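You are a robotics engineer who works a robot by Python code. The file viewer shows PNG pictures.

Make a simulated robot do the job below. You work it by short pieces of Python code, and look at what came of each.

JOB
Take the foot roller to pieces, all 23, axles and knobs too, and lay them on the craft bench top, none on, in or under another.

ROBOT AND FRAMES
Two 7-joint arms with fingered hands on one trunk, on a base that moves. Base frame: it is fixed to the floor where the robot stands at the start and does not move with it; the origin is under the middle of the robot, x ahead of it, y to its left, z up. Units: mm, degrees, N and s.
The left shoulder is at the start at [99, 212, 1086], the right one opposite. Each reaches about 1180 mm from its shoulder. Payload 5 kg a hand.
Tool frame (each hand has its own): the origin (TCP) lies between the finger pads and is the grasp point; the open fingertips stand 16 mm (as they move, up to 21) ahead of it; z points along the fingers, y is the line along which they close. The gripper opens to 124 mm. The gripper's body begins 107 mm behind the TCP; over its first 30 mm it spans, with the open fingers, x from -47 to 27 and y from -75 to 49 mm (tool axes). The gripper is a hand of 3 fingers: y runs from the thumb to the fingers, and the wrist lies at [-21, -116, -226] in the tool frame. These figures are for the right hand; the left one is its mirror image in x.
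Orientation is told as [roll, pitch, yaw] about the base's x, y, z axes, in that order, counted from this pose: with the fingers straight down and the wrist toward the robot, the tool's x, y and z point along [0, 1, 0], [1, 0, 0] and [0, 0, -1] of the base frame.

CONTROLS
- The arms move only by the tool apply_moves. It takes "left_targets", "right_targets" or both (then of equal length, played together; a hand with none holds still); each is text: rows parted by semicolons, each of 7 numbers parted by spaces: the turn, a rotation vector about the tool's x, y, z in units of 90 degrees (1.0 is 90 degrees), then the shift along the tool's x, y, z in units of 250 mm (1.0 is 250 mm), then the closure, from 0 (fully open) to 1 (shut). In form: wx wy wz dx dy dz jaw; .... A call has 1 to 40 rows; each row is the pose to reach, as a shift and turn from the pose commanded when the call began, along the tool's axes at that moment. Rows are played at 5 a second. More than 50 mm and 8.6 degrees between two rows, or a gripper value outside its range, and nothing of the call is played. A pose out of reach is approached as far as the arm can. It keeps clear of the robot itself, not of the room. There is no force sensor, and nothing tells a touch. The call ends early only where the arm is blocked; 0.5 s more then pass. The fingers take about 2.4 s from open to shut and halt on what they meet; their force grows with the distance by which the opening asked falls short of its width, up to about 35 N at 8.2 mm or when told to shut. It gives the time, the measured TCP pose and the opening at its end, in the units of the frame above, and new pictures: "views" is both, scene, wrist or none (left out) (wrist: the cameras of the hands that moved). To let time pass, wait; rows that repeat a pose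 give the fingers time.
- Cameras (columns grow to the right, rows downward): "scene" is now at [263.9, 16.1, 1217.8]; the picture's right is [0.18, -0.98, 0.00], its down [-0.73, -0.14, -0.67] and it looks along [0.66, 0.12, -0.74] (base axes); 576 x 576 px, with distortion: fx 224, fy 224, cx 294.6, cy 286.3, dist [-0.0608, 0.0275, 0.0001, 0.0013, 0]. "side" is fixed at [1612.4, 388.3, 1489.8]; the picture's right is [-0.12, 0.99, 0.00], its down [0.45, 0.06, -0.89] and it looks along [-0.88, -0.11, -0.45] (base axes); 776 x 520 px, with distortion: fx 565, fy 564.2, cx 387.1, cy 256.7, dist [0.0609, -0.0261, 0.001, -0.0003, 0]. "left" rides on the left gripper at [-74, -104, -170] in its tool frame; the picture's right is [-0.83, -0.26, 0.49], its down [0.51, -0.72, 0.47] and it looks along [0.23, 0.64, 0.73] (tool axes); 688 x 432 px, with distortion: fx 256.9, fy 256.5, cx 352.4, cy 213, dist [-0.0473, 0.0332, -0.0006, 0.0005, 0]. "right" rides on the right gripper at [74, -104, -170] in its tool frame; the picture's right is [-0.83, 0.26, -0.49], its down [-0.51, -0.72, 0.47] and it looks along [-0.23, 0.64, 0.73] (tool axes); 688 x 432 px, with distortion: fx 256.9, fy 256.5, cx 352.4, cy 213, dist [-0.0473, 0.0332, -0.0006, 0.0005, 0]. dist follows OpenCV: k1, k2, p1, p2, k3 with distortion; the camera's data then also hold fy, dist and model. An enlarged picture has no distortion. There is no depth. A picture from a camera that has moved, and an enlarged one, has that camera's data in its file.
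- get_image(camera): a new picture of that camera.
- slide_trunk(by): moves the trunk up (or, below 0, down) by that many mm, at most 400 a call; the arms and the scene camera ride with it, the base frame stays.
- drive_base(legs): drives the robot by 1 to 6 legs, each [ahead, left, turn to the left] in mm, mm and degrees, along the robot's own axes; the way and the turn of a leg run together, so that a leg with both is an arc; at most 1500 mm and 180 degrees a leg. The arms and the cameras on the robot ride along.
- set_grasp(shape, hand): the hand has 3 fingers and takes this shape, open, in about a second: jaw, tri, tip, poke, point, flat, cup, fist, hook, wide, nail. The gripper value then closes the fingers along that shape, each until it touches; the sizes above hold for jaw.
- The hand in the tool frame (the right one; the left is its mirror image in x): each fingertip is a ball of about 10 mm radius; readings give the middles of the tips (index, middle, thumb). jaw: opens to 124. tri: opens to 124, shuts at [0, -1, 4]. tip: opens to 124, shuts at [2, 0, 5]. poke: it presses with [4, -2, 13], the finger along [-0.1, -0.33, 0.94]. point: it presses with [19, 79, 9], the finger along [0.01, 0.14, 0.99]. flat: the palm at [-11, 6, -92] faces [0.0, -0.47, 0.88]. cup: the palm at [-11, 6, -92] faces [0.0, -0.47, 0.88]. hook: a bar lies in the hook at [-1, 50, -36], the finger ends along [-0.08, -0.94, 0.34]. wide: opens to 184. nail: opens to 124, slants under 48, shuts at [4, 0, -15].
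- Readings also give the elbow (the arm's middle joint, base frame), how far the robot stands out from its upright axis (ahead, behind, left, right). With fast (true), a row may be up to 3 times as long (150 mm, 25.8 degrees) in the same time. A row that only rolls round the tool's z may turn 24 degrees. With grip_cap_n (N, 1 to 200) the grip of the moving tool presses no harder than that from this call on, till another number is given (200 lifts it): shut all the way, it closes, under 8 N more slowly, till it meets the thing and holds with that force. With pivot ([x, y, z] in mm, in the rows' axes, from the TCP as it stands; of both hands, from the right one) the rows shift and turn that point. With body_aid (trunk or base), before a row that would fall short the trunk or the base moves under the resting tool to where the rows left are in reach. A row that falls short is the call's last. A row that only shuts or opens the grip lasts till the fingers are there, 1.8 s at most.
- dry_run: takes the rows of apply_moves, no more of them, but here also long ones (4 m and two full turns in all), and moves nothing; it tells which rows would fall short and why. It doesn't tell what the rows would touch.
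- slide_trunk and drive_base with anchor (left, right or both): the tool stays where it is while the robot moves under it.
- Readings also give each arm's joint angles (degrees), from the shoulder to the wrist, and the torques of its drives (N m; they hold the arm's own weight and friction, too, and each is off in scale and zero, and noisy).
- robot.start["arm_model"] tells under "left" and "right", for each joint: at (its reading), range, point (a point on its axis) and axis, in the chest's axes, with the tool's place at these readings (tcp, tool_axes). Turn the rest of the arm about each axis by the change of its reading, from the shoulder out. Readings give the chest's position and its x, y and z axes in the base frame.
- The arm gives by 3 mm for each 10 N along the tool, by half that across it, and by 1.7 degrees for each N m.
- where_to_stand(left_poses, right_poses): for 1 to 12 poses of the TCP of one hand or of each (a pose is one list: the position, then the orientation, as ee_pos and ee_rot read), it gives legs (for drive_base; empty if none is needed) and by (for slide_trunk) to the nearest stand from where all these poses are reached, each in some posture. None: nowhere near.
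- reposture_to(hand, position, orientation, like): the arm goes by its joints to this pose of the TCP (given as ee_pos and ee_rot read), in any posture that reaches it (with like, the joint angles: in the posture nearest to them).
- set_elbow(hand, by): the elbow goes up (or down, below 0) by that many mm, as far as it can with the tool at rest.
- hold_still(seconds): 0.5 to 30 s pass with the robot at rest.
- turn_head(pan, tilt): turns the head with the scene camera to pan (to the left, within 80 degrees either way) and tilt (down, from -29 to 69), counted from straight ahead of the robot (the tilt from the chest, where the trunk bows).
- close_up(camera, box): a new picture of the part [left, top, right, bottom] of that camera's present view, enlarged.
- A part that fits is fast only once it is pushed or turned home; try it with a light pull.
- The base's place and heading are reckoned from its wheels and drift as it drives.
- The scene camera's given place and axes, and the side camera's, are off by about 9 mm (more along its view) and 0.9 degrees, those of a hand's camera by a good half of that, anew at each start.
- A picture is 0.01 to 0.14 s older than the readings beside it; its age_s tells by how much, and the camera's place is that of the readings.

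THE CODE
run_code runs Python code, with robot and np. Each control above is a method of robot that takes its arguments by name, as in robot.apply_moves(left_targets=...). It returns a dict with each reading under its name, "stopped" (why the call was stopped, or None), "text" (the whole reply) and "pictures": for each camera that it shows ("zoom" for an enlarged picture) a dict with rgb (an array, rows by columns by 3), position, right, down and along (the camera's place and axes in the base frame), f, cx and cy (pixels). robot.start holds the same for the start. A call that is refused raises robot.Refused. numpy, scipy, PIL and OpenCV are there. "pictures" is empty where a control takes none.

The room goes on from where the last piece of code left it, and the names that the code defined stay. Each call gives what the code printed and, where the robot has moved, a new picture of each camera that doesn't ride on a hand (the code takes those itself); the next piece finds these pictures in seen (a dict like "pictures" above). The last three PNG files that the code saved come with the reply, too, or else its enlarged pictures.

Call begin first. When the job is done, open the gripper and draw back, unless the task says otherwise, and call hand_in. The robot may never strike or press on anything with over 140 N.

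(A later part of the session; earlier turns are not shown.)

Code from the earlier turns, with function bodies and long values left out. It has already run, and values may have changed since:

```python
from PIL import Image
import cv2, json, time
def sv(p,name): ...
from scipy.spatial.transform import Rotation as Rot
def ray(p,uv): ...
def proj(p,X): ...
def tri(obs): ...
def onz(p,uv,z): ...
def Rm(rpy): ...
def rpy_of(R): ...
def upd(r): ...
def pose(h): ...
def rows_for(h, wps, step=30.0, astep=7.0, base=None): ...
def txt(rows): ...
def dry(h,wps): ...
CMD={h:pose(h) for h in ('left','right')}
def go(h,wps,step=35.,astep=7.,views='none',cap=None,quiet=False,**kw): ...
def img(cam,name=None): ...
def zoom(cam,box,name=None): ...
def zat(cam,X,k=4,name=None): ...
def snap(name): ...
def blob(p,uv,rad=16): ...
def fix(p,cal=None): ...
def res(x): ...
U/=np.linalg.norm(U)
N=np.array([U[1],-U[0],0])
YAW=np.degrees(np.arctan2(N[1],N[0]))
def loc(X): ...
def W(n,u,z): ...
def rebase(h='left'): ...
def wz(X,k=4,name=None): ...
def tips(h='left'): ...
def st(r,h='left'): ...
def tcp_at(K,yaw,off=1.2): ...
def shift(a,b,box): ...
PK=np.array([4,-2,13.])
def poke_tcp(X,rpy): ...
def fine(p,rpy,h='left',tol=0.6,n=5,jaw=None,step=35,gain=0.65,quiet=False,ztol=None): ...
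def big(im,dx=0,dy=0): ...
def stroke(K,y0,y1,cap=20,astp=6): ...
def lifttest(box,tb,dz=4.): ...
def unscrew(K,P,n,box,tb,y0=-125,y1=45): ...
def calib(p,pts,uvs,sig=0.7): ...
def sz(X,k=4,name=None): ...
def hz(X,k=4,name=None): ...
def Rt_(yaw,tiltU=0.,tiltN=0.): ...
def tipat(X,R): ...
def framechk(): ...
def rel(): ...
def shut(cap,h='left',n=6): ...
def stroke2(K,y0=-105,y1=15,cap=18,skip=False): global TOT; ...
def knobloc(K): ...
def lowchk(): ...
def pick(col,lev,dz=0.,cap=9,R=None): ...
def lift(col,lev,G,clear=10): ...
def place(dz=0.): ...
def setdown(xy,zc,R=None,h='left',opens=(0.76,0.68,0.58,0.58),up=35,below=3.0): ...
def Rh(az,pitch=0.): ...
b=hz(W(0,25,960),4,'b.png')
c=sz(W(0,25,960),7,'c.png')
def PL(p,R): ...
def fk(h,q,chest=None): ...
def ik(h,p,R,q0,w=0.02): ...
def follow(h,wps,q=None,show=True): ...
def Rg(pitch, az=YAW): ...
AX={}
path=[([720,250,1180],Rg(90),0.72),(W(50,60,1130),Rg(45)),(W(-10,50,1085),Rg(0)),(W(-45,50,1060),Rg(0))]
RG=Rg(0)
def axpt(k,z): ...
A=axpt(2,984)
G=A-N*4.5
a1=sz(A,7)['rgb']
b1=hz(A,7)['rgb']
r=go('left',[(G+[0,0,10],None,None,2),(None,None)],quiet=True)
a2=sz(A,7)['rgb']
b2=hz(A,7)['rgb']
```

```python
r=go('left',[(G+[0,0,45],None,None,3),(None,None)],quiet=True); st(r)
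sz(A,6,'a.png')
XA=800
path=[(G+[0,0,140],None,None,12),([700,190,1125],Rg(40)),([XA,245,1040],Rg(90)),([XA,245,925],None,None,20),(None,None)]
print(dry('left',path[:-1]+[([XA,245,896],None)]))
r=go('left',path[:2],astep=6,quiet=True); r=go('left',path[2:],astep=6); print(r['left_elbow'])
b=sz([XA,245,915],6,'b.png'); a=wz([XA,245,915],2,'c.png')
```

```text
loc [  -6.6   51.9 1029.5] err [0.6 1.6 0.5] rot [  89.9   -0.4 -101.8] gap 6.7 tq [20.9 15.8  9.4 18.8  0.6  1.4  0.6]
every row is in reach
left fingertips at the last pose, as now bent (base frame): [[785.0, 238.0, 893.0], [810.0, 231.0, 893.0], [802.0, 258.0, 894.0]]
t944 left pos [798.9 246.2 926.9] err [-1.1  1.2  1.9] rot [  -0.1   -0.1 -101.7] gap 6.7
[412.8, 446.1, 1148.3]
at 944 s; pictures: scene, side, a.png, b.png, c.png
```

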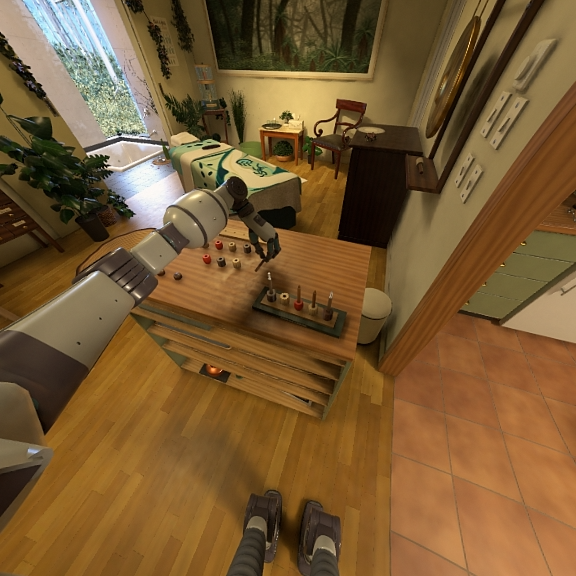

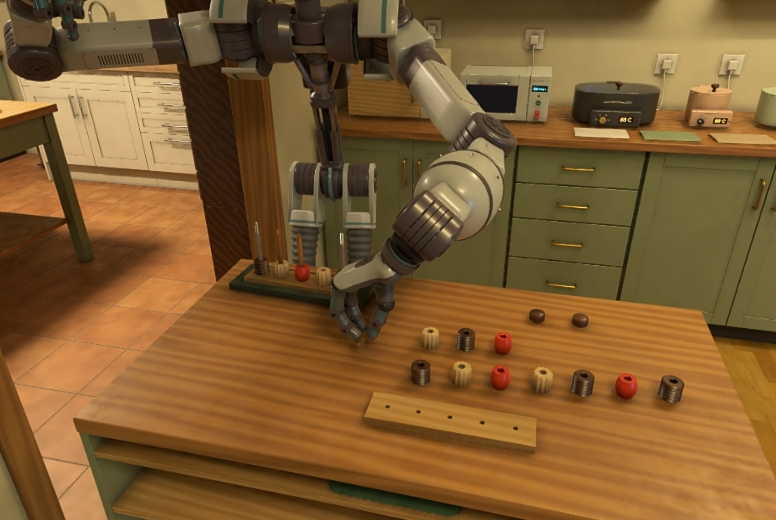

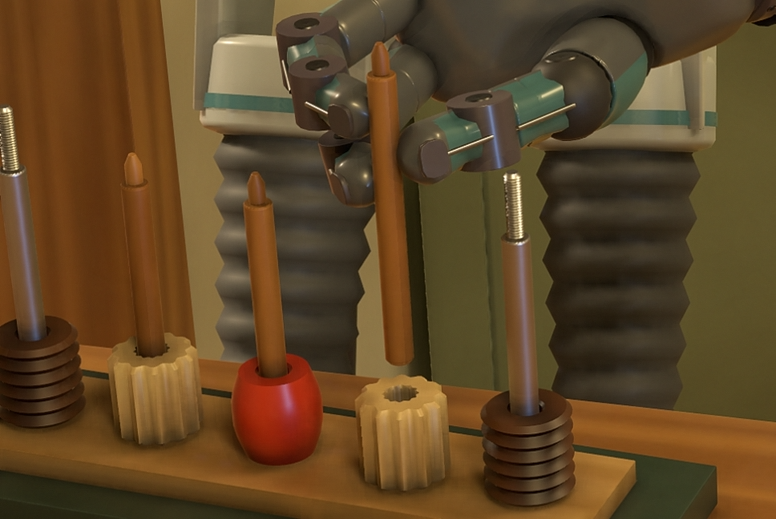

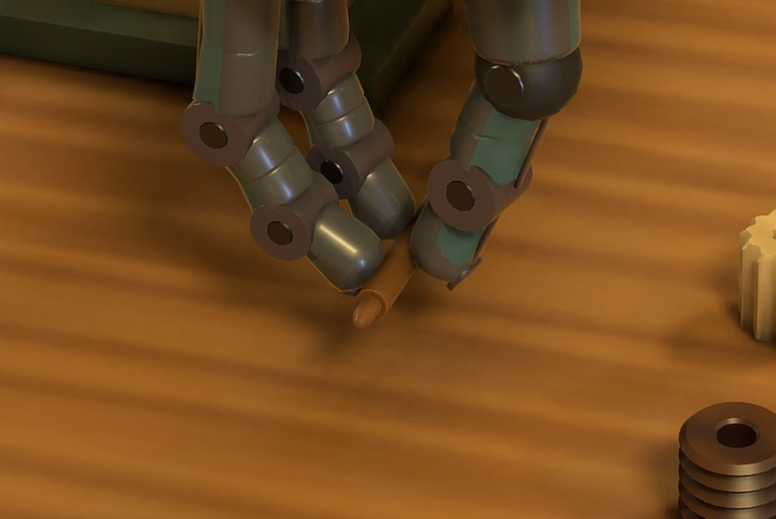

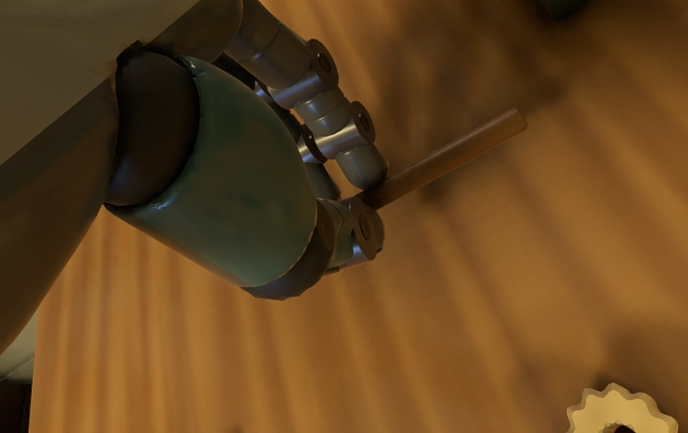

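```python
def touchdown(xy,zc=896.5,below=3,h='left'):
    x,y=xy
    go(h,[([x,y,zc+6],None,None,6),(None,None)],quiet=True)
    e0=pose(h)[0][2]-(zc+6); zs=[]
    for zt in np.arange(zc+1.5,zc-below-0.01,-1.5):
        r=go(h,[([x,y,zt-e0],None,None,1.5),(None,None)],quiet=True)
        zm=pose(h)[0][2]; zs.append((round(float(zt),1),round(float(zm),1)))
        if zm-zt>1.0 and zt<zc+1: break
    print('touch',zs,r[h+'_finger_gap'])
touchdown((XA,245))
r=go('left',[(None,None,0.88)]*6,quiet=True); print(r['left_finger_gap'])
upd(robot.hold_still(seconds=1.5))
a=wz([XA-20,245,886],2.5)['rgb']
r=go('left',[(None,None,0.82)]*6,quiet=True); print(r['left_finger_gap'])
upd(robot.hold_still(seconds=1.0))
b=wz([XA-20,245,886],2.5)['rgb']
Image.fromarray(np.vstack([a,b])).save('a.png'); sz([XA,245,890],6,'b.png')
```

```text
touch [(898.0, 899.3), (896.5, 898.1)] 6.8
16.2
23.1
at 953 s; pictures: scene, side, a.png, b.png
```

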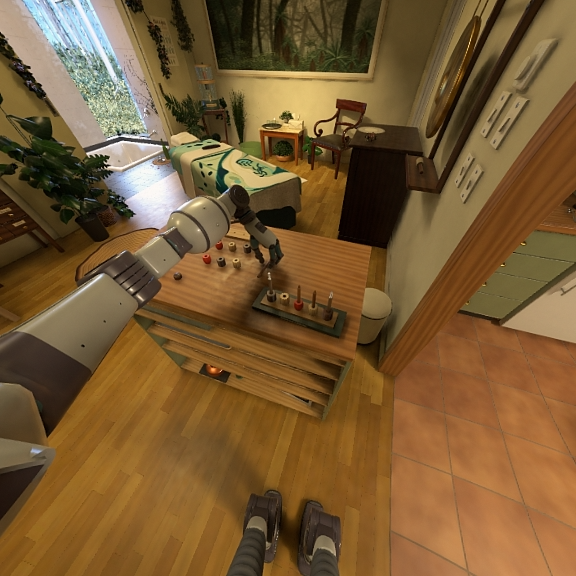

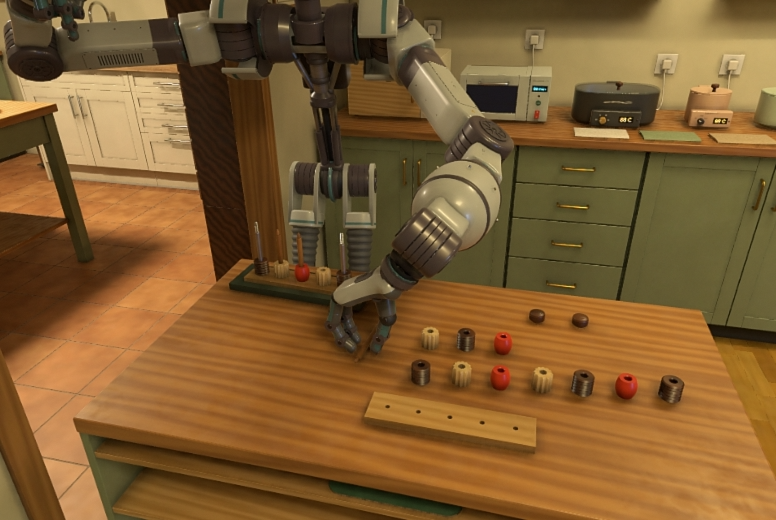

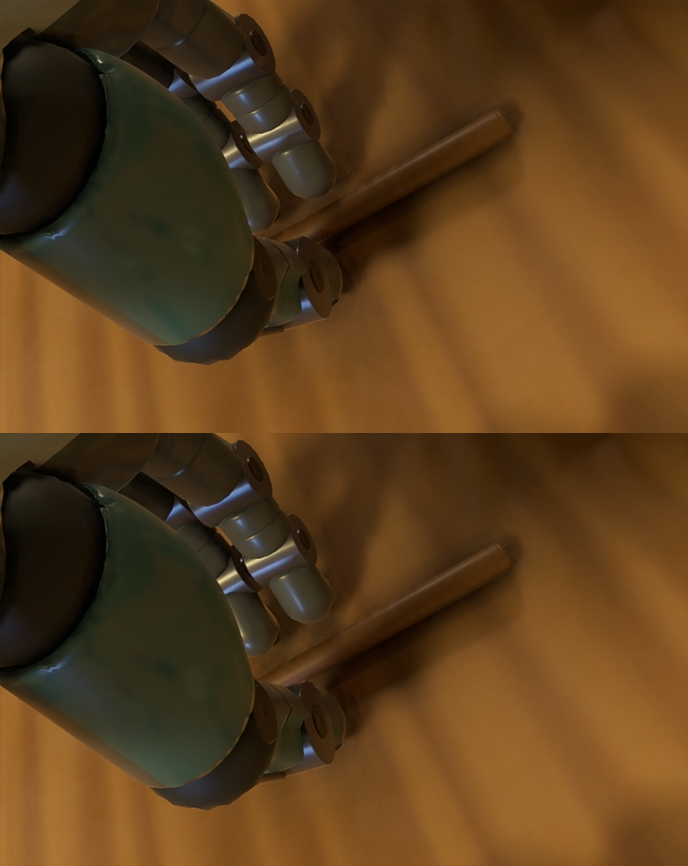

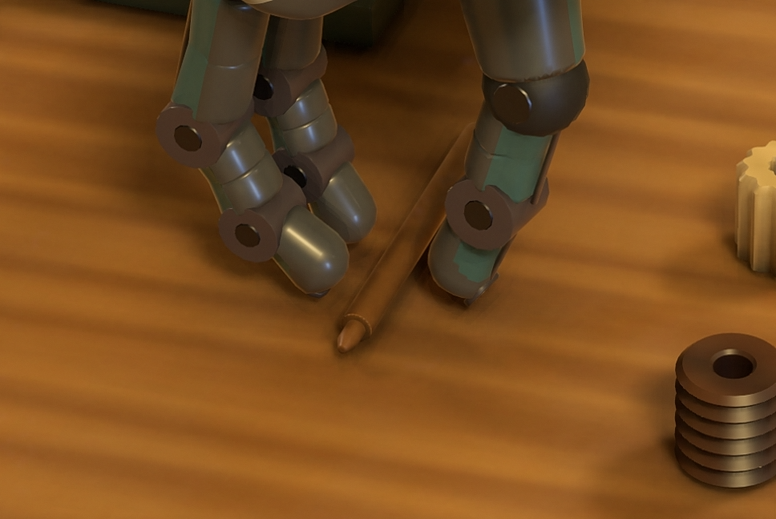

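```python
def approach_axle(k,z=978,fromn=40):
    A=axpt(k,z); G=A-N*4.5; l=loc(G)
    p=CMD['left'][0]
    go('left',[([p[0],p[1],p[2]+25],None,None,6),([780,max(p[1],150),1070],Rg(90))],quiet=True)
    go('left',[(W(60,l[1],1125),Rg(45),0.8),(W(-10,l[1],1095),Rg(0))],astep=7,quiet=True)
    rebase('left')
    go('left',[(W(-fromn,l[1],1060),RG),(G-N*(fromn-5),RG,None,15),(None,None)],quiet=True)
    fine(G-N*25,RG,step=6,n=2,tol=1.0,gain=0.5)
    go('left',[(G,None,None,3),(None,None)],quiet=True); fine(G,RG,n=6,tol=0.8,gain=0.5)
    print(tips().ravel(),loc(A)); return A,G
A,G=approach_axle(3)
r=shut(6,n=8); st(r)
a1=sz(A-[0,0,20],6)['rgb']
r=go('left',[(G+[0,0,14],None,None,2),(None,None)],quiet=True); st(r)
a2=sz(A-[0,0,20],6)['rgb']
Image.fromarray(np.vstack([a1,a2])).save('a.png'); hz(A,6,'b.png'); print(lowchk()[:2])
```

```text
fine t962 left loc [-31.7   1.4 977.2] err [-0.4 -0.9 -0.8] ang 0.4 n 1 gap 25.4
fine t968 left loc [ -6.2   3.8 978.4] err [0.5 1.3 0.4] ang 0.1 n 6 gap 25.4
[ -1.6 -18.4 965.7  -1.5 -18.6 990.7  -2.9  27.  978.9] [ -1.9   2.4 978. ]
  loc [ -6.5   3.3 978.4] err [-0.1  0.9  0.4] rot [  89.9   -0.1 -101.9] gap 6.6 tq [20.8 13.7  9.2 20.1  0.4  1.2  0.5]
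  loc [ -8.    3.  992.3] err [-1.5  0.6  0.3] rot [  89.9   -0.1 -101.9] gap 3.9 tq [20.5 13.1  9.4 20.6  0.2  1.3  0.5]
(array([-2.3,  0.7,  0.9]), array([-1.7,  2.1,  0.9]))
at 972 s; pictures: scene, side, a.png, b.png
```

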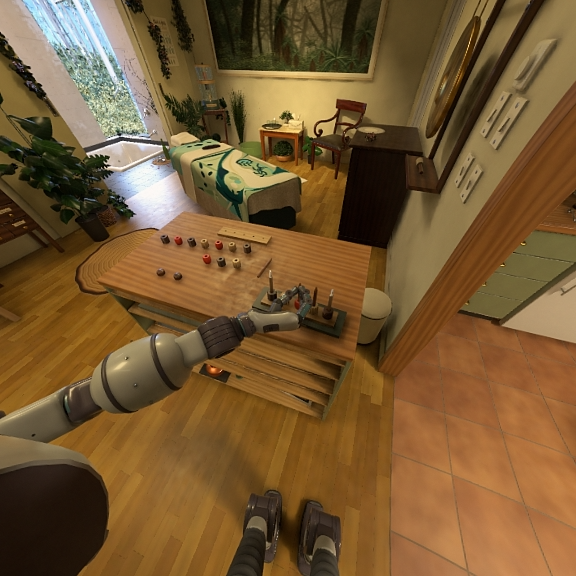

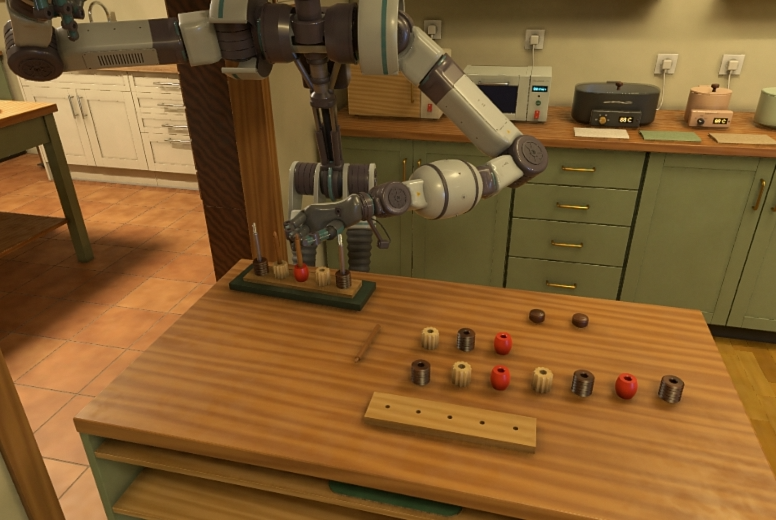

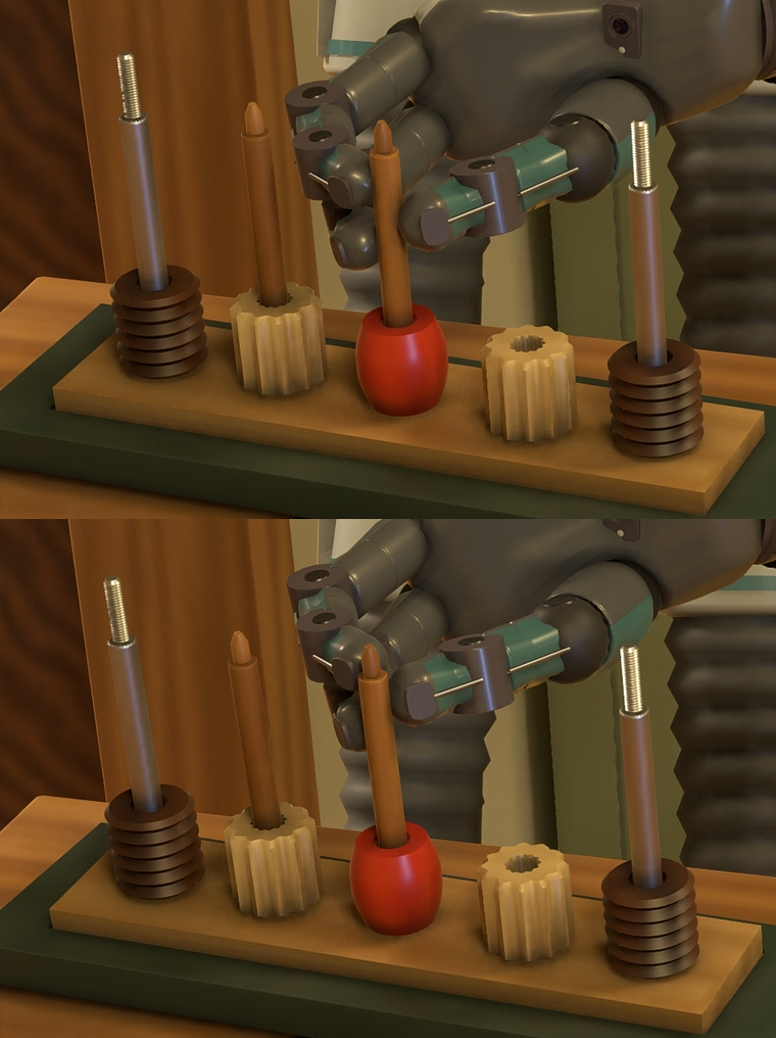

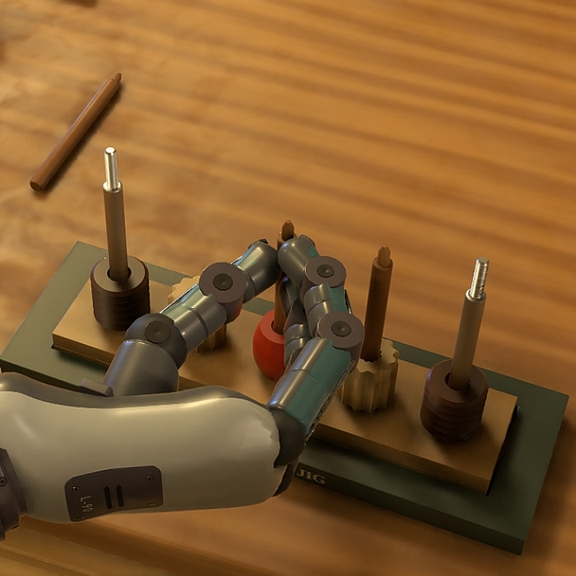

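```python
r=go('left',[(G+[0,0,14]-N*10,None,None,1),(None,None,0.8),(None,None,0.8),(None,None,0.8),(G-N*30,None,None,5),(None,None)],quiet=True); st(r)
print(lowchk()[:2])
c=sz(W(0,0,965),6,'c.png'); b=hz(W(0,0,965),6,'b.png'); a=wz(W(0,0,975),2.5,'a.png')
```

```text
loc [-35.7   4.1 977.7] err [ 0.8  1.7 -0.3] rot [  90.    -0.1 -101.9] gap 25.1 tq [17.  13.6  8.2 21.4  0.3  1.4  0.5]
(array([-1.3,  0.8,  0.9]), array([-0.8,  1.4,  0.9]))
at 977 s; pictures: scene, side, c.png, b.png, a.png
```

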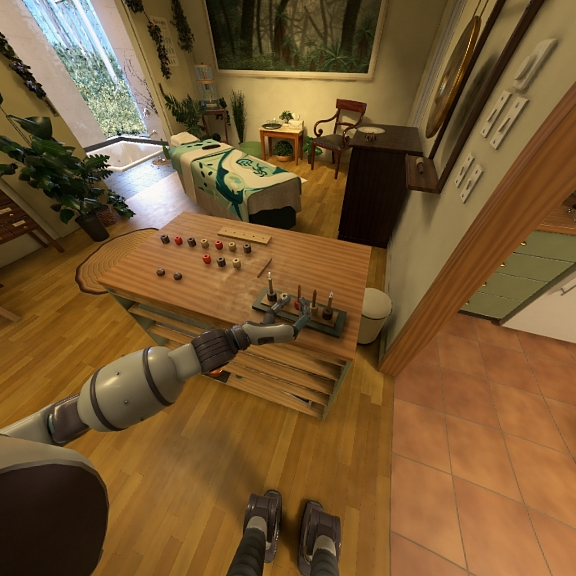

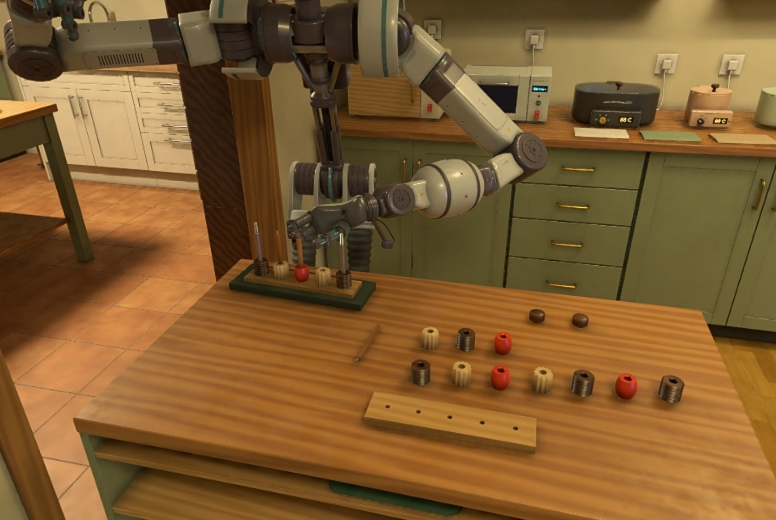

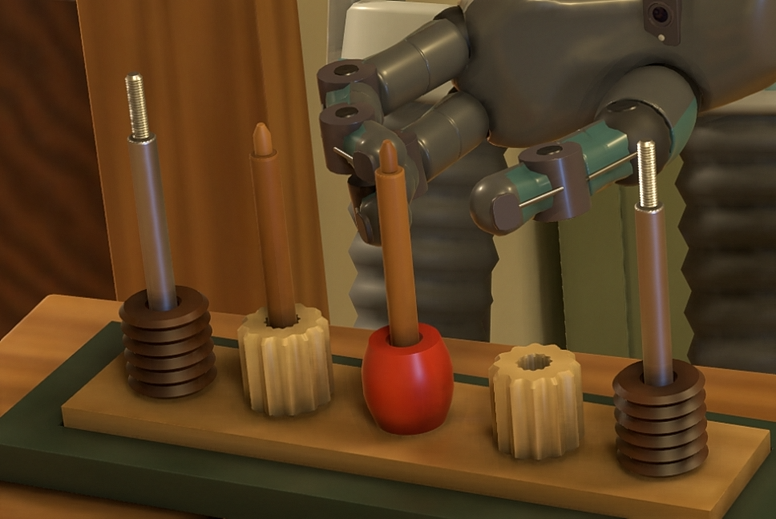

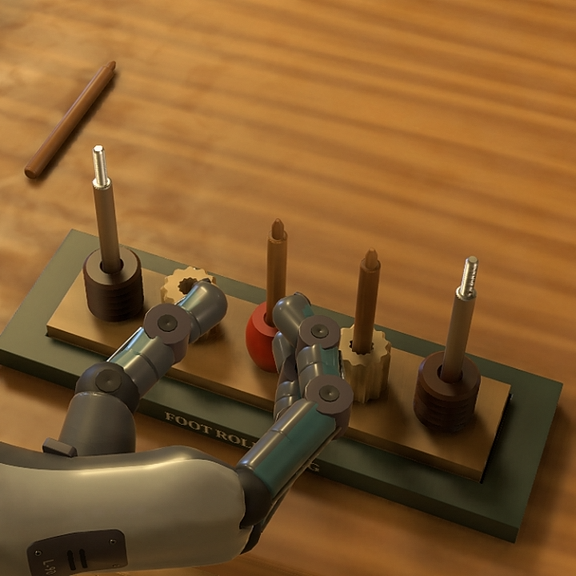

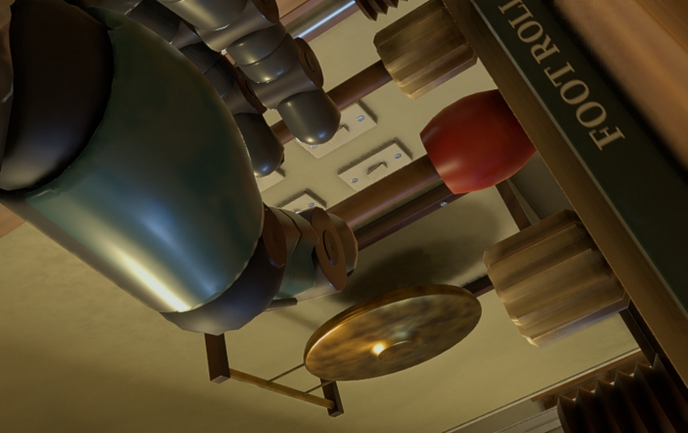

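```python
def line_at(obs,z):
    # obs: list of (pic, uv1, uv2) two image points on the rod's centre line
    A=[];bb=[]
    for p,u1,u2 in obs:
        o,d1=ray(p,u1); _,d2=ray(p,u2); nn=np.cross(d1,d2); nn/=np.linalg.norm(nn)
        A.append(nn[:2]); bb.append(nn@o-nn[2]*z)
    xy=np.linalg.lstsq(np.array(A),np.array(bb),rcond=None)[0]; return np.r_[xy,z]
print(loc(tri([(b,(277,221)),(c,(389,142))])[0]), loc(tri([(b,(372,251)),(c,(262,124))])[0]),loc(tri([(b,(99,148)),(c,(646,144))])[0]),loc(tri([(b,(472,259)),(c,(134,77))])[0]))
print('ax3',loc(line_at([(a,(350,216),(430,171)),(c,(390,180),(404,335))],978)))
print('ax4',loc(line_at([(a,(335,101),(380,75)),(c,(263,160),(283,320))],978)))
a=np.array(Image.open('a.png')); Image.fromarray((cv2.resize(a[40:280,240:520],None,fx=3,fy=3,interpolation=cv2.INTER_CUBIC)*2.0).clip(0,255).astype(np.uint8)).save('d.png')
```

```text
[   0.4    2.9 1014.9] [   0.   -46.  1014.8] [   0.7   98.5 1027.6] [   2.6  -92.9 1027.4]
ax3 [  1.3   2.9 978. ]
ax4 [  0.  -46.2 978. ]
at 977 s; pictures: d.png
```

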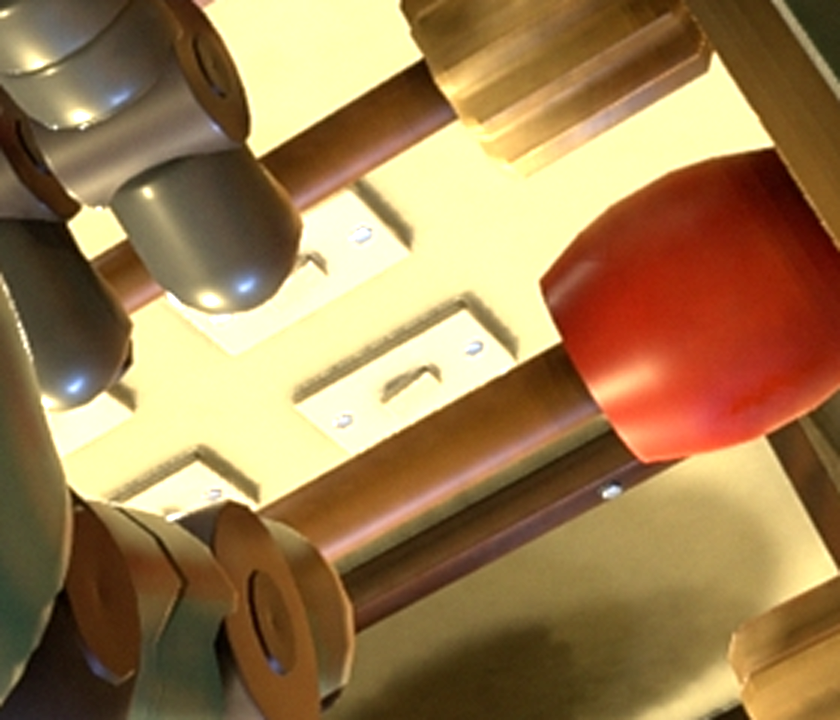

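```python
REFS=zoom('side',[220,200,390,320])['rgb']
A=W(0.9,2.9,976); G=A-N*2.5-U*1.0
go('left',[(G,None,None,3),(None,None)],quiet=True); fine(G,RG,n=6,tol=0.8,gain=0.5); print(tips().ravel())
r=shut(10,n=8); st(r); print(tips().ravel())
ims=[sz(A-[0,0,20],6)['rgb']]
for dz in (3,6):
    r=go('left',[(G+[0,0,dz],None,None,1.5),(None,None)],quiet=True); st(r); s1,s2,_=lowchk(); print(s1,s2)
    if abs(s1[1])>2.5 or abs(s2[1])>2.5: break
ims.append(sz(A-[0,0,20],6)['rgb'])
Image.fromarray(np.vstack(ims)).save('a.png'); hz(A,6,'b.png')
```

```text
fine t980 left loc [ -1.1   1.9 975.3] err [ 0.5 -0.1 -0.7] ang 0.3 n 1 gap 25.1
[  4.  -19.6 963.6   2.5 -20.1 988.    2.8  24.5 975.2]
  loc [ -1.2   1.5 975.5] err [ 0.4 -0.4 -0.5] rot [  89.8    0.1 -101.9] gap 4.5 tq [20.2 13.7  9.  19.5  0.4  1.   0.5]
[  4.5 -10.3 962.    2.5 -10.1 987.6   1.9  16.  975.1]
  loc [ -1.5   2.6 977.5] err [ 0.1  0.7 -1.5] rot [  89.7    0.2 -101.9] gap 4.3 tq [24.1 12.9 10.1 24.1  0.1  1.9  0.3]
[-1.2 -1.8  0.8] [-0.  -0.3  1. ]
  loc [ -1.2   1.2 981.7] err [ 0.4 -0.7 -0.3] rot [  89.7    0.2 -101.9] gap 4.3 tq [23.9 12.8  9.8 24.   0.2  1.9  0.4]
[-1.1 -9.8  0.6] [ 5.  -7.   0.7]
at 984 s; pictures: scene, side, a.png, b.png
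```

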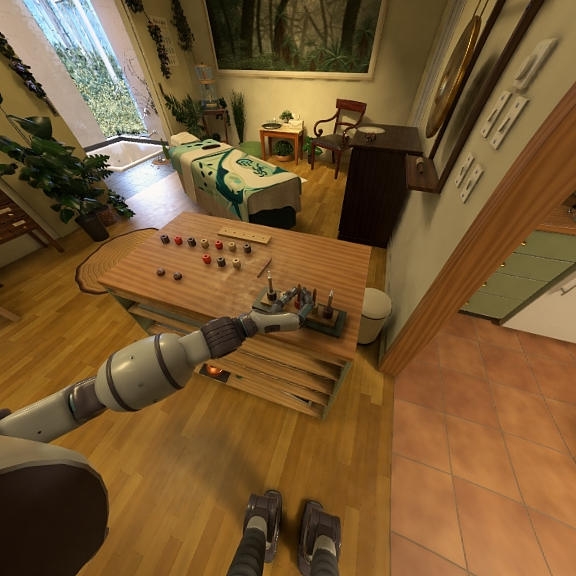

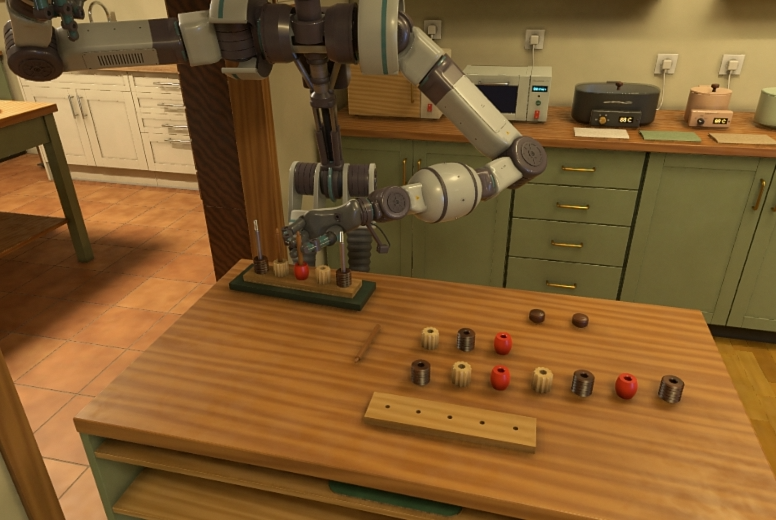

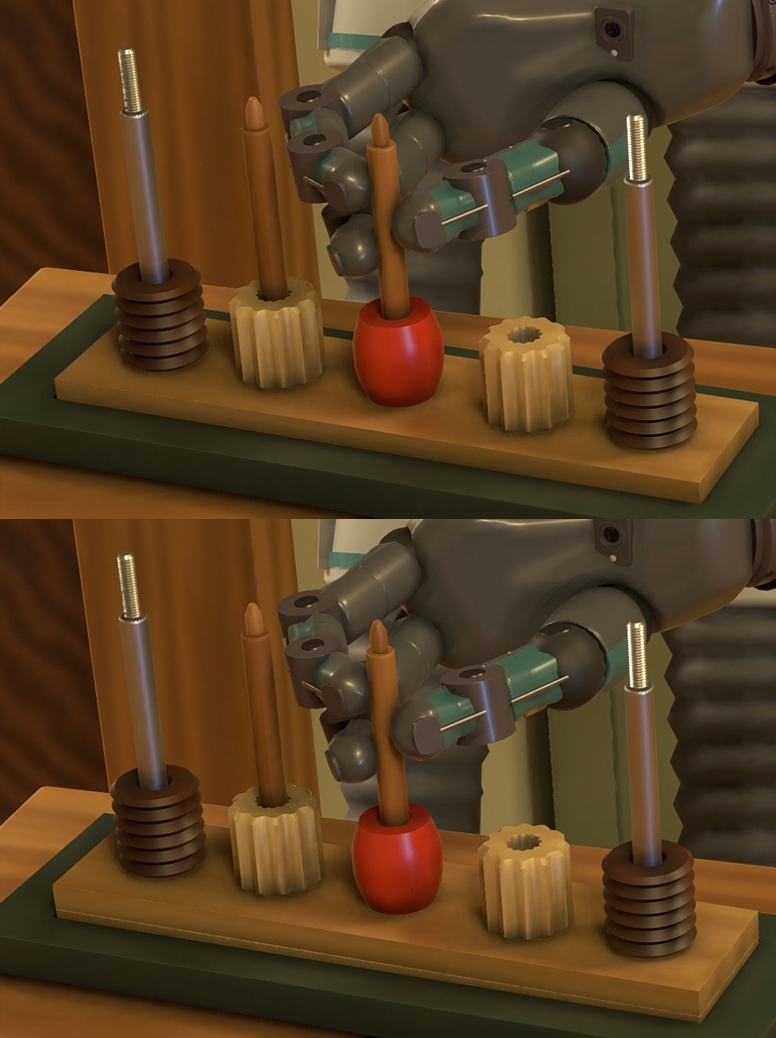

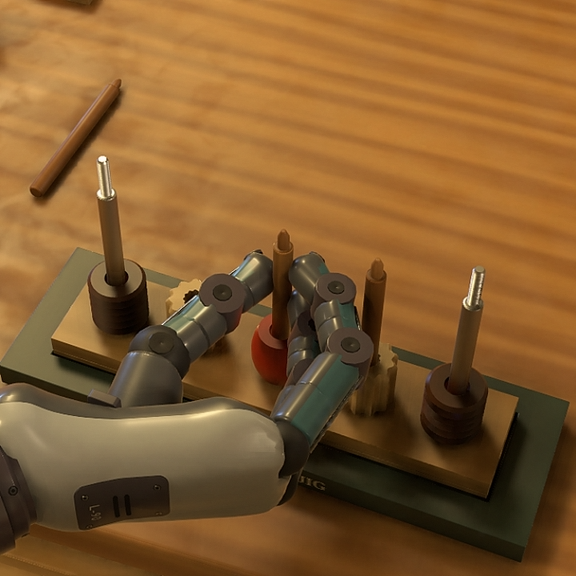

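```python
r=go('left',[(G+[0,0,-0.5],None,None,1),(None,None)],quiet=True); st(r); s1,s2,cur=lowchk(); print(s1,s2)
Image.fromarray(cur).save('a.png')
def follow_dry(h,path):
    follow(h,path); print(dry(h,path))
# candidate: right finger presses the lower rail's top from the far/right side
def Rpk(az,lean):
    # tool z tilted by lean; body leans toward azimuth az (deg, base), wrist on that side
    R=Rm([0,0,az+180]); d=np.array([np.cos(np.radians(az)),np.sin(np.radians(az)),0])
    return Rot.from_rotvec(np.cross([0,0,1.],d)*np.radians(lean)).as_matrix()@R
for az,lean in [(YAW-60,20),(YAW-45,25),(YAW-90,0)]:
    R=Rpk(az,lean); X=W(22,-22,907)
    print(az,lean,rpy_of(R))
    follow_dry('right',[([680,-200,1200],R),(poke_tcp(X+[0,0,130],R),R),(poke_tcp(X,R),R)])
```

```text
loc [ -1.5   1.9 975.1] err [ 0.1  0.  -0.4] rot [  89.8    0.2 -101.9] gap 3.0 tq [21.6 12.4  8.6 21.8  0.5  1.4  0.5]
[-0.  0.  1.] [0. 0. 1.]
-71.82665747882284 20 [  0.  -20.  108.2]
165.4 [ 137.   38. -147.   78. -164.  -79. -114.] elb [ 384. -493. 1512.] wr [ 776. -391. 1333.]
Traceback (most recent call last):
  File "code74", line 5, in follow_dry
    follow(h,path); print(dry(h,path))
    ~~~~~~^^^^^^^^
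  File "code63", line 25, in follow
    q,e=ik(h,pc+(p-pc)*i/n,Rc@Rot.from_rotvec(rv*i/n).as_matrix(),q); em=max(em,e)
        ~~^^^^^^^^^^^^^^^^^^^^^^^^^^^^^^^^^^^^^^^^^^^^^^^^^^^^^^^^^^
  File "code63", line 17, in ik
    s=least_squares(f,q0,bounds=(rg[:,0],rg[:,1])); return s.x,np.linalg.norm(s.fun[:6])
  File "code63", line 16, in f
    a,B,_=fk(h,q); return np.r_[a-p,200*Rot.from_matrix(R.T@B).as_rotvec(),w*(q-q0)]
                          ~~~~~^^^^^^^^^^^^^^^^^^^^^^^^^^^^^^^^^^^^^^^^^^^^^^^^^^^^^
ValueError: all the input arrays must have same number of dimensions, but the array at index 0 has 2 dimension(s) and the array at index 1 has 1 dimension(s)
at 986 s; pictures: scene, side, a.png
```

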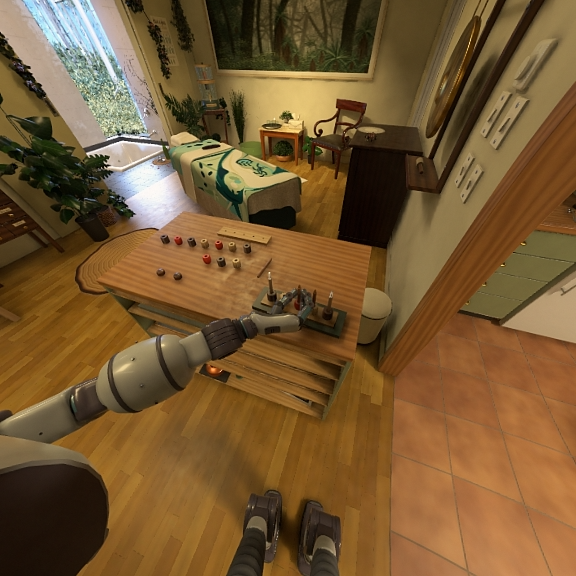

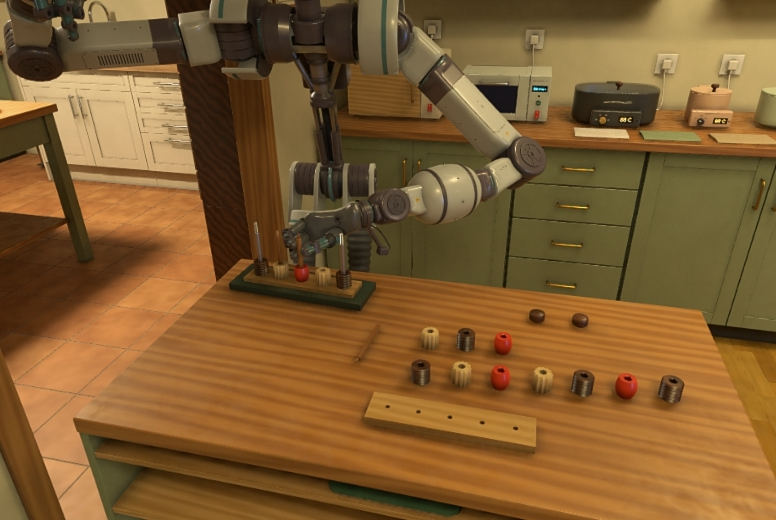

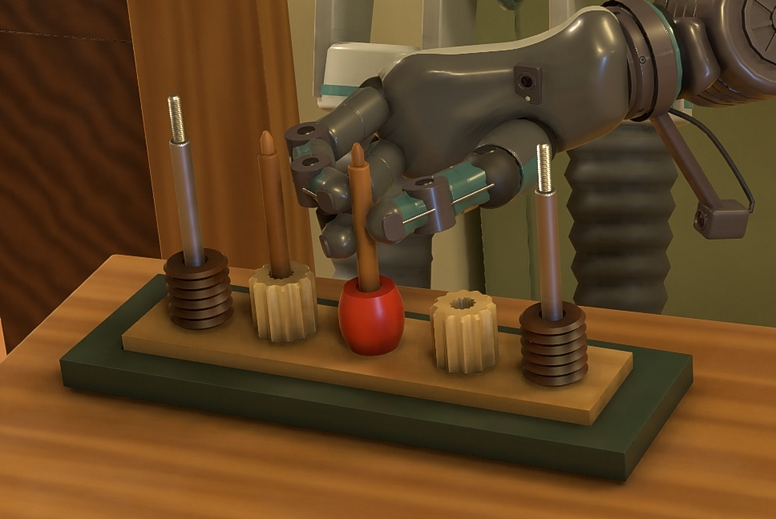

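```python
def poke_tcp(X,R): 
    R=R if np.ndim(R)==2 else Rm(R); return np.array(X)-R@PK
go('left',[(None,None,0.8)]*3+[(G-N*34,None,None,5)],quiet=True)
A=W(0,-46.2,976); G=A-N*2.8-U*1.0
go('left',[(G-N*34,None,None,12),(None,None)],quiet=True); fine(G-N*25,RG,step=6,n=2,tol=1.0,gain=0.5)
c=sz(W(0,-46,965),6,'c.png'); b=hz(W(0,-46,965),6,'b.png'); a=wz(W(0,-46,975),2.5,'a.png')
print(proj(a,[W(0,-46.2,z) for z in (945,965)]),proj(c,[W(0,-46.2,z) for z in (945,1000)]),proj(b,[W(0,-46.2,z) for z in (945,1014.8)]))
```

```text
fine t992 left loc [-28.3 -47.3 976.1] err [-0.5 -0.   0.1] ang 0.2 n 0 gap 26.9
[[424.7 163.6]
 [377.2 190.2]] [[395.1 322. ]
 [380.5 180.1]] [[277.3 311. ]
 [287.1 221.5]]
at 992 s; pictures: scene, side, c.png, b.png, a.png
```

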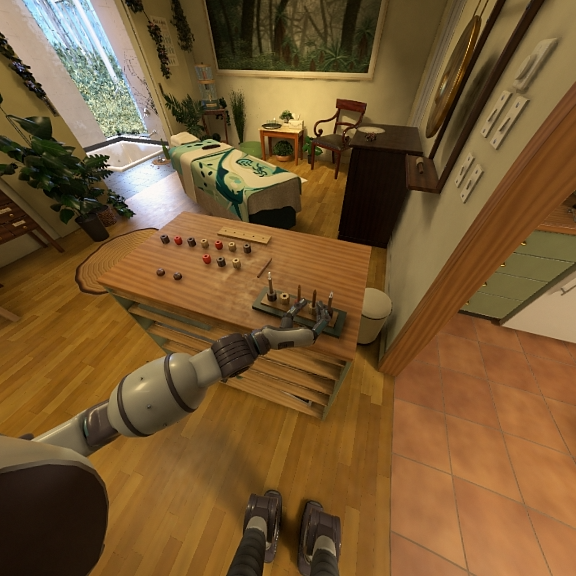

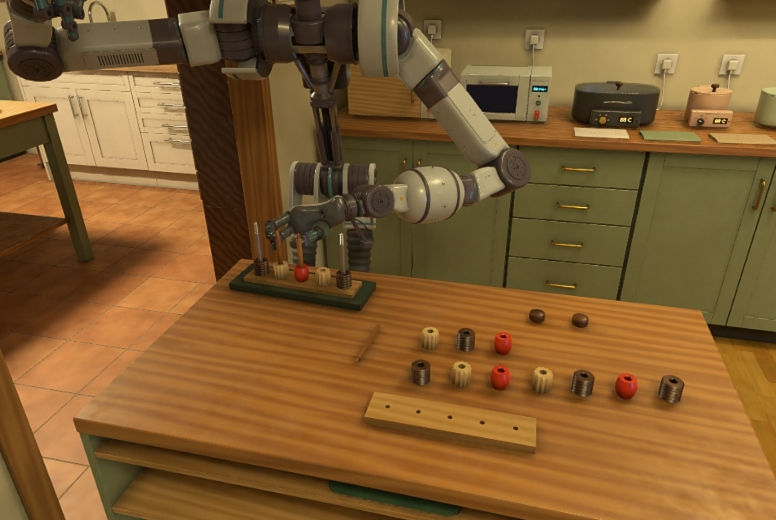

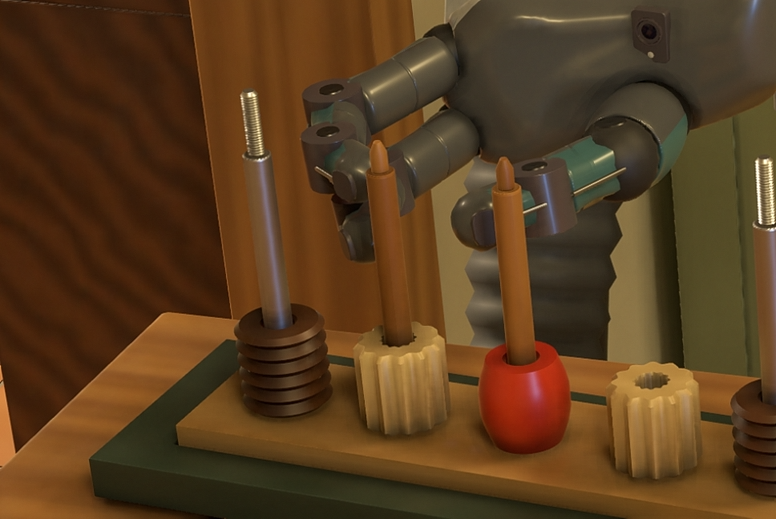

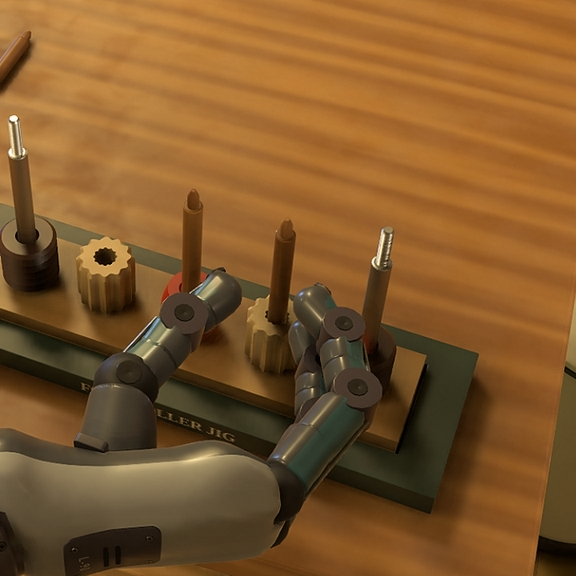

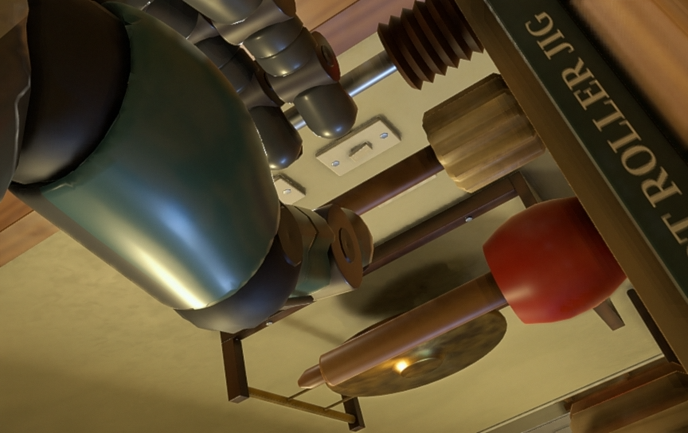

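```python
go('left',[(G,None,None,3),(None,None)],quiet=True); fine(G,RG,n=6,tol=0.8,gain=0.5); print(tips().ravel())
r=shut(10,n=8); st(r); print(tips().ravel())
ims=[sz(A-[0,0,20],6)['rgb']]
for dz in (2.5,4.5,7):
    r=go('left',[(G+[0,0,dz],None,None,1.5),(None,None)],quiet=True); st(r); s1,s2,_=lowchk(); print(s1,s2)
    if abs(s1[1])>2.5 or abs(s2[1])>2.5: break
ims.append(sz(A-[0,0,20],6)['rgb'])
Image.fromarray(np.vstack(ims)).save('a.png'); hz(A,6,'b.png')
```

```text
fine t994 left loc [ -2.9 -46.8 976.7] err [0.  0.4 0.7] ang 0.2 n 0 gap 26.9
[  2.1 -68.9 964.6   1.5 -68.4 989.3   1.  -22.2 976. ]
  loc [ -2.7 -46.9 976.2] err [0.1 0.3 0.2] rot [  90.1    0.  -101.9] gap 7.2 tq [20.  10.2  7.7 22.9  0.4  1.4  0.5]
[  2.8 -57.4 964.4   1.2 -56.9 989.1   0.6 -30.8 975.6]
  loc [ -2.2 -47.1 978.5] err [0.6 0.1 0. ] rot [  90.1    0.  -101.9] gap 7.2 tq [20.3 10.6  7.5 22.8  0.4  1.3  0.6]
[-0.1 -0.   1. ] [-0. -0.  1.]
  loc [ -2.9 -47.  980.4] err [-0.1  0.2 -0.1] rot [  90.1    0.  -101.9] gap 7.2 tq [19.8 10.6  7.7 22.6  0.4  1.4  0.6]
[-0.1 -0.   1. ] [-0.  0.  1.]
  loc [ -2.1 -46.1 981.8] err [ 0.7  1.1 -1.2] rot [  90.    -0.1 -101.9] gap 7.2 tq [20.6 10.3  7.7 23.   0.3  1.3  0.5]
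[-0.1 -0.   1. ] [-0.  0.  1.]
at 999 s; pictures: scene, side, a.png, b.png
```

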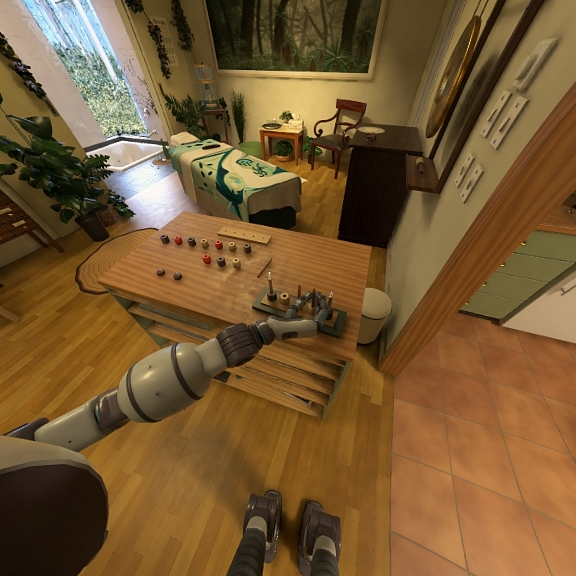

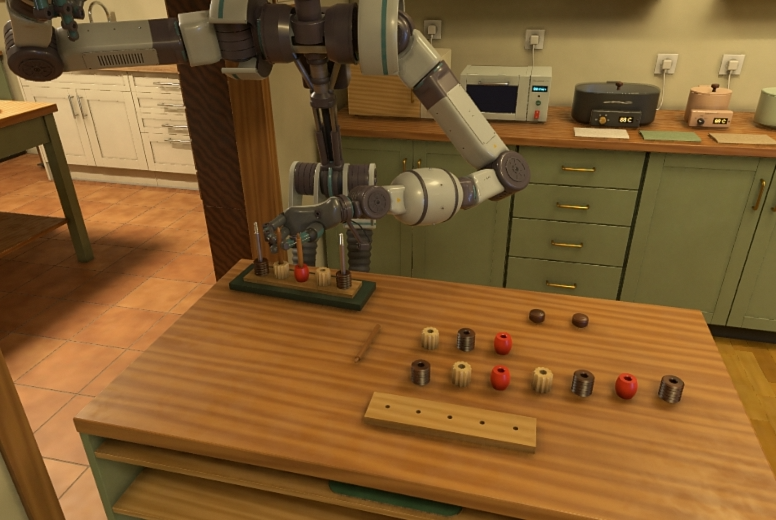

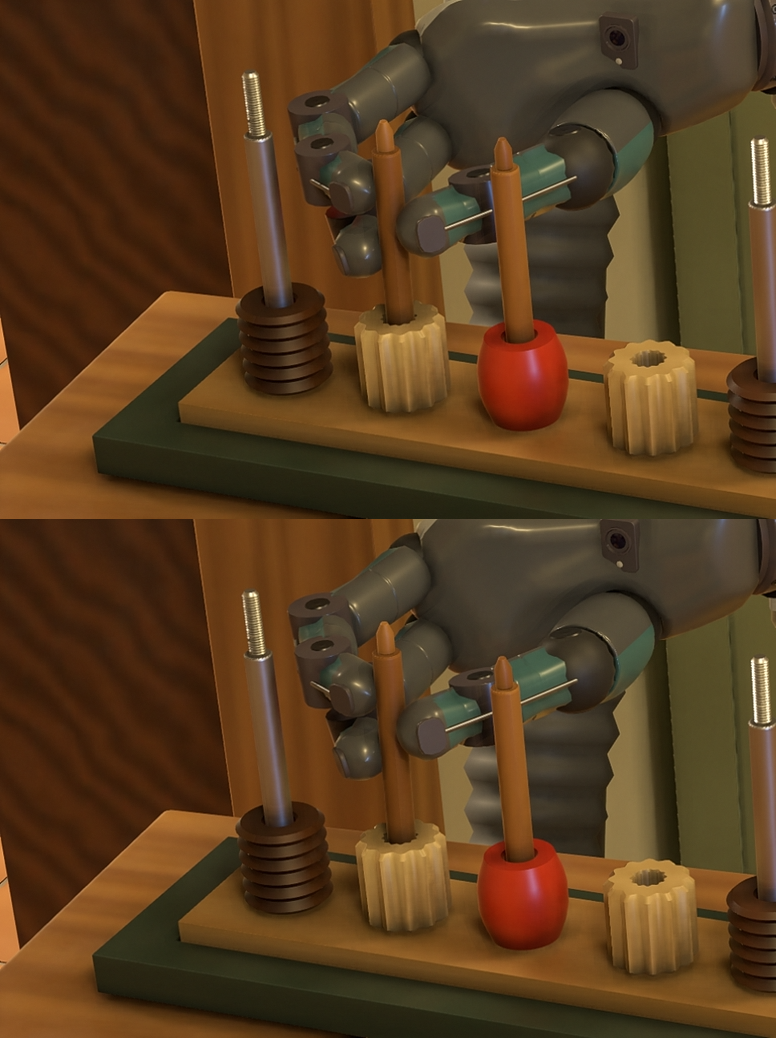

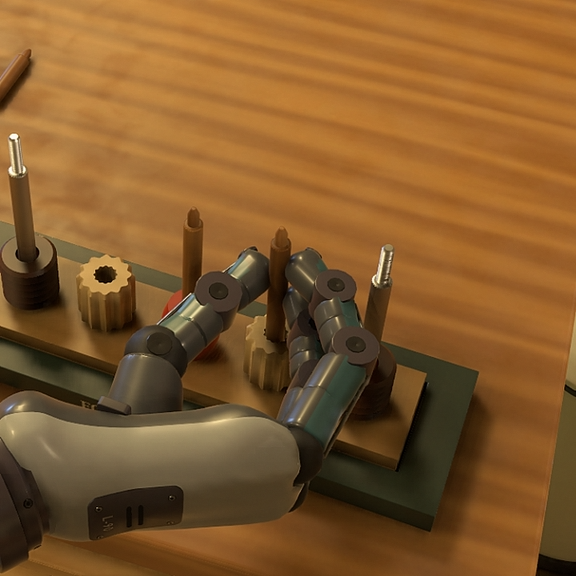

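```python
def lay(xy,G,name='b.png'):
    x,y=xy; l=loc(G)
    path=[(G+[0,0,135]+N*8,None,None,12),(W(70,max(l[1],0)+30,1125),Rg(40)),([x,y,1060],Rg(90)),([x,y,925],None,None,20),(None,None)]
    r=go('left',path[:2],astep=6,quiet=True); r=go('left',path[2:],astep=6); print(r['left_elbow'])
    assert r['left_finger_gap']>2.5
    touchdown((x,y))
    r=go('left',[(None,None,0.88)]*6,quiet=True)
    upd(robot.hold_still(seconds=1.5))
    a=wz([x-20,y,886],2.5)['rgb']
    r=go('left',[(None,None,0.82)]*6,quiet=True)
    upd(robot.hold_still(seconds=1.0))
    b=wz([x-20,y,886],2.5)['rgb']
    Image.fromarray(np.vstack([a,b])).save(name)
r=go('left',[(G+[0,0,20],None,None,2),(None,None)],quiet=True); print(lowchk()[:2])
r=go('left',[(G+[0,0,52],None,None,3),(None,None)],quiet=True); st(r); print(lowchk()[:2])
sz(A,6,'a.png')
lay((795,185),G)
```

```text
(array([-0.1, -0. ,  1. ]), array([-0.,  0.,  1.]))
  loc [  -3.1  -48.  1027.6] err [-0.3 -0.8 -0.4] rot [  90.    -0.1 -101.9] gap 6.3 tq [21.3 10.8  7.8 21.9  0.3  1.3  0.5]
(array([-0.1, -0. ,  1. ]), array([-0.,  0.,  1.]))
t1010 left pos [794.  185.4 926.2] err [-1.   0.4  1.2] rot [   0.2    0.2 -101.6] gap 6.3
[414.6, 431.3, 1138.5]
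touch [(898.0, 897.9), (896.5, 896.1), (895.0, 895.4), (893.5, 895.3)] 6.3
at 1021 s; pictures: scene, side, a.png, b.png
```

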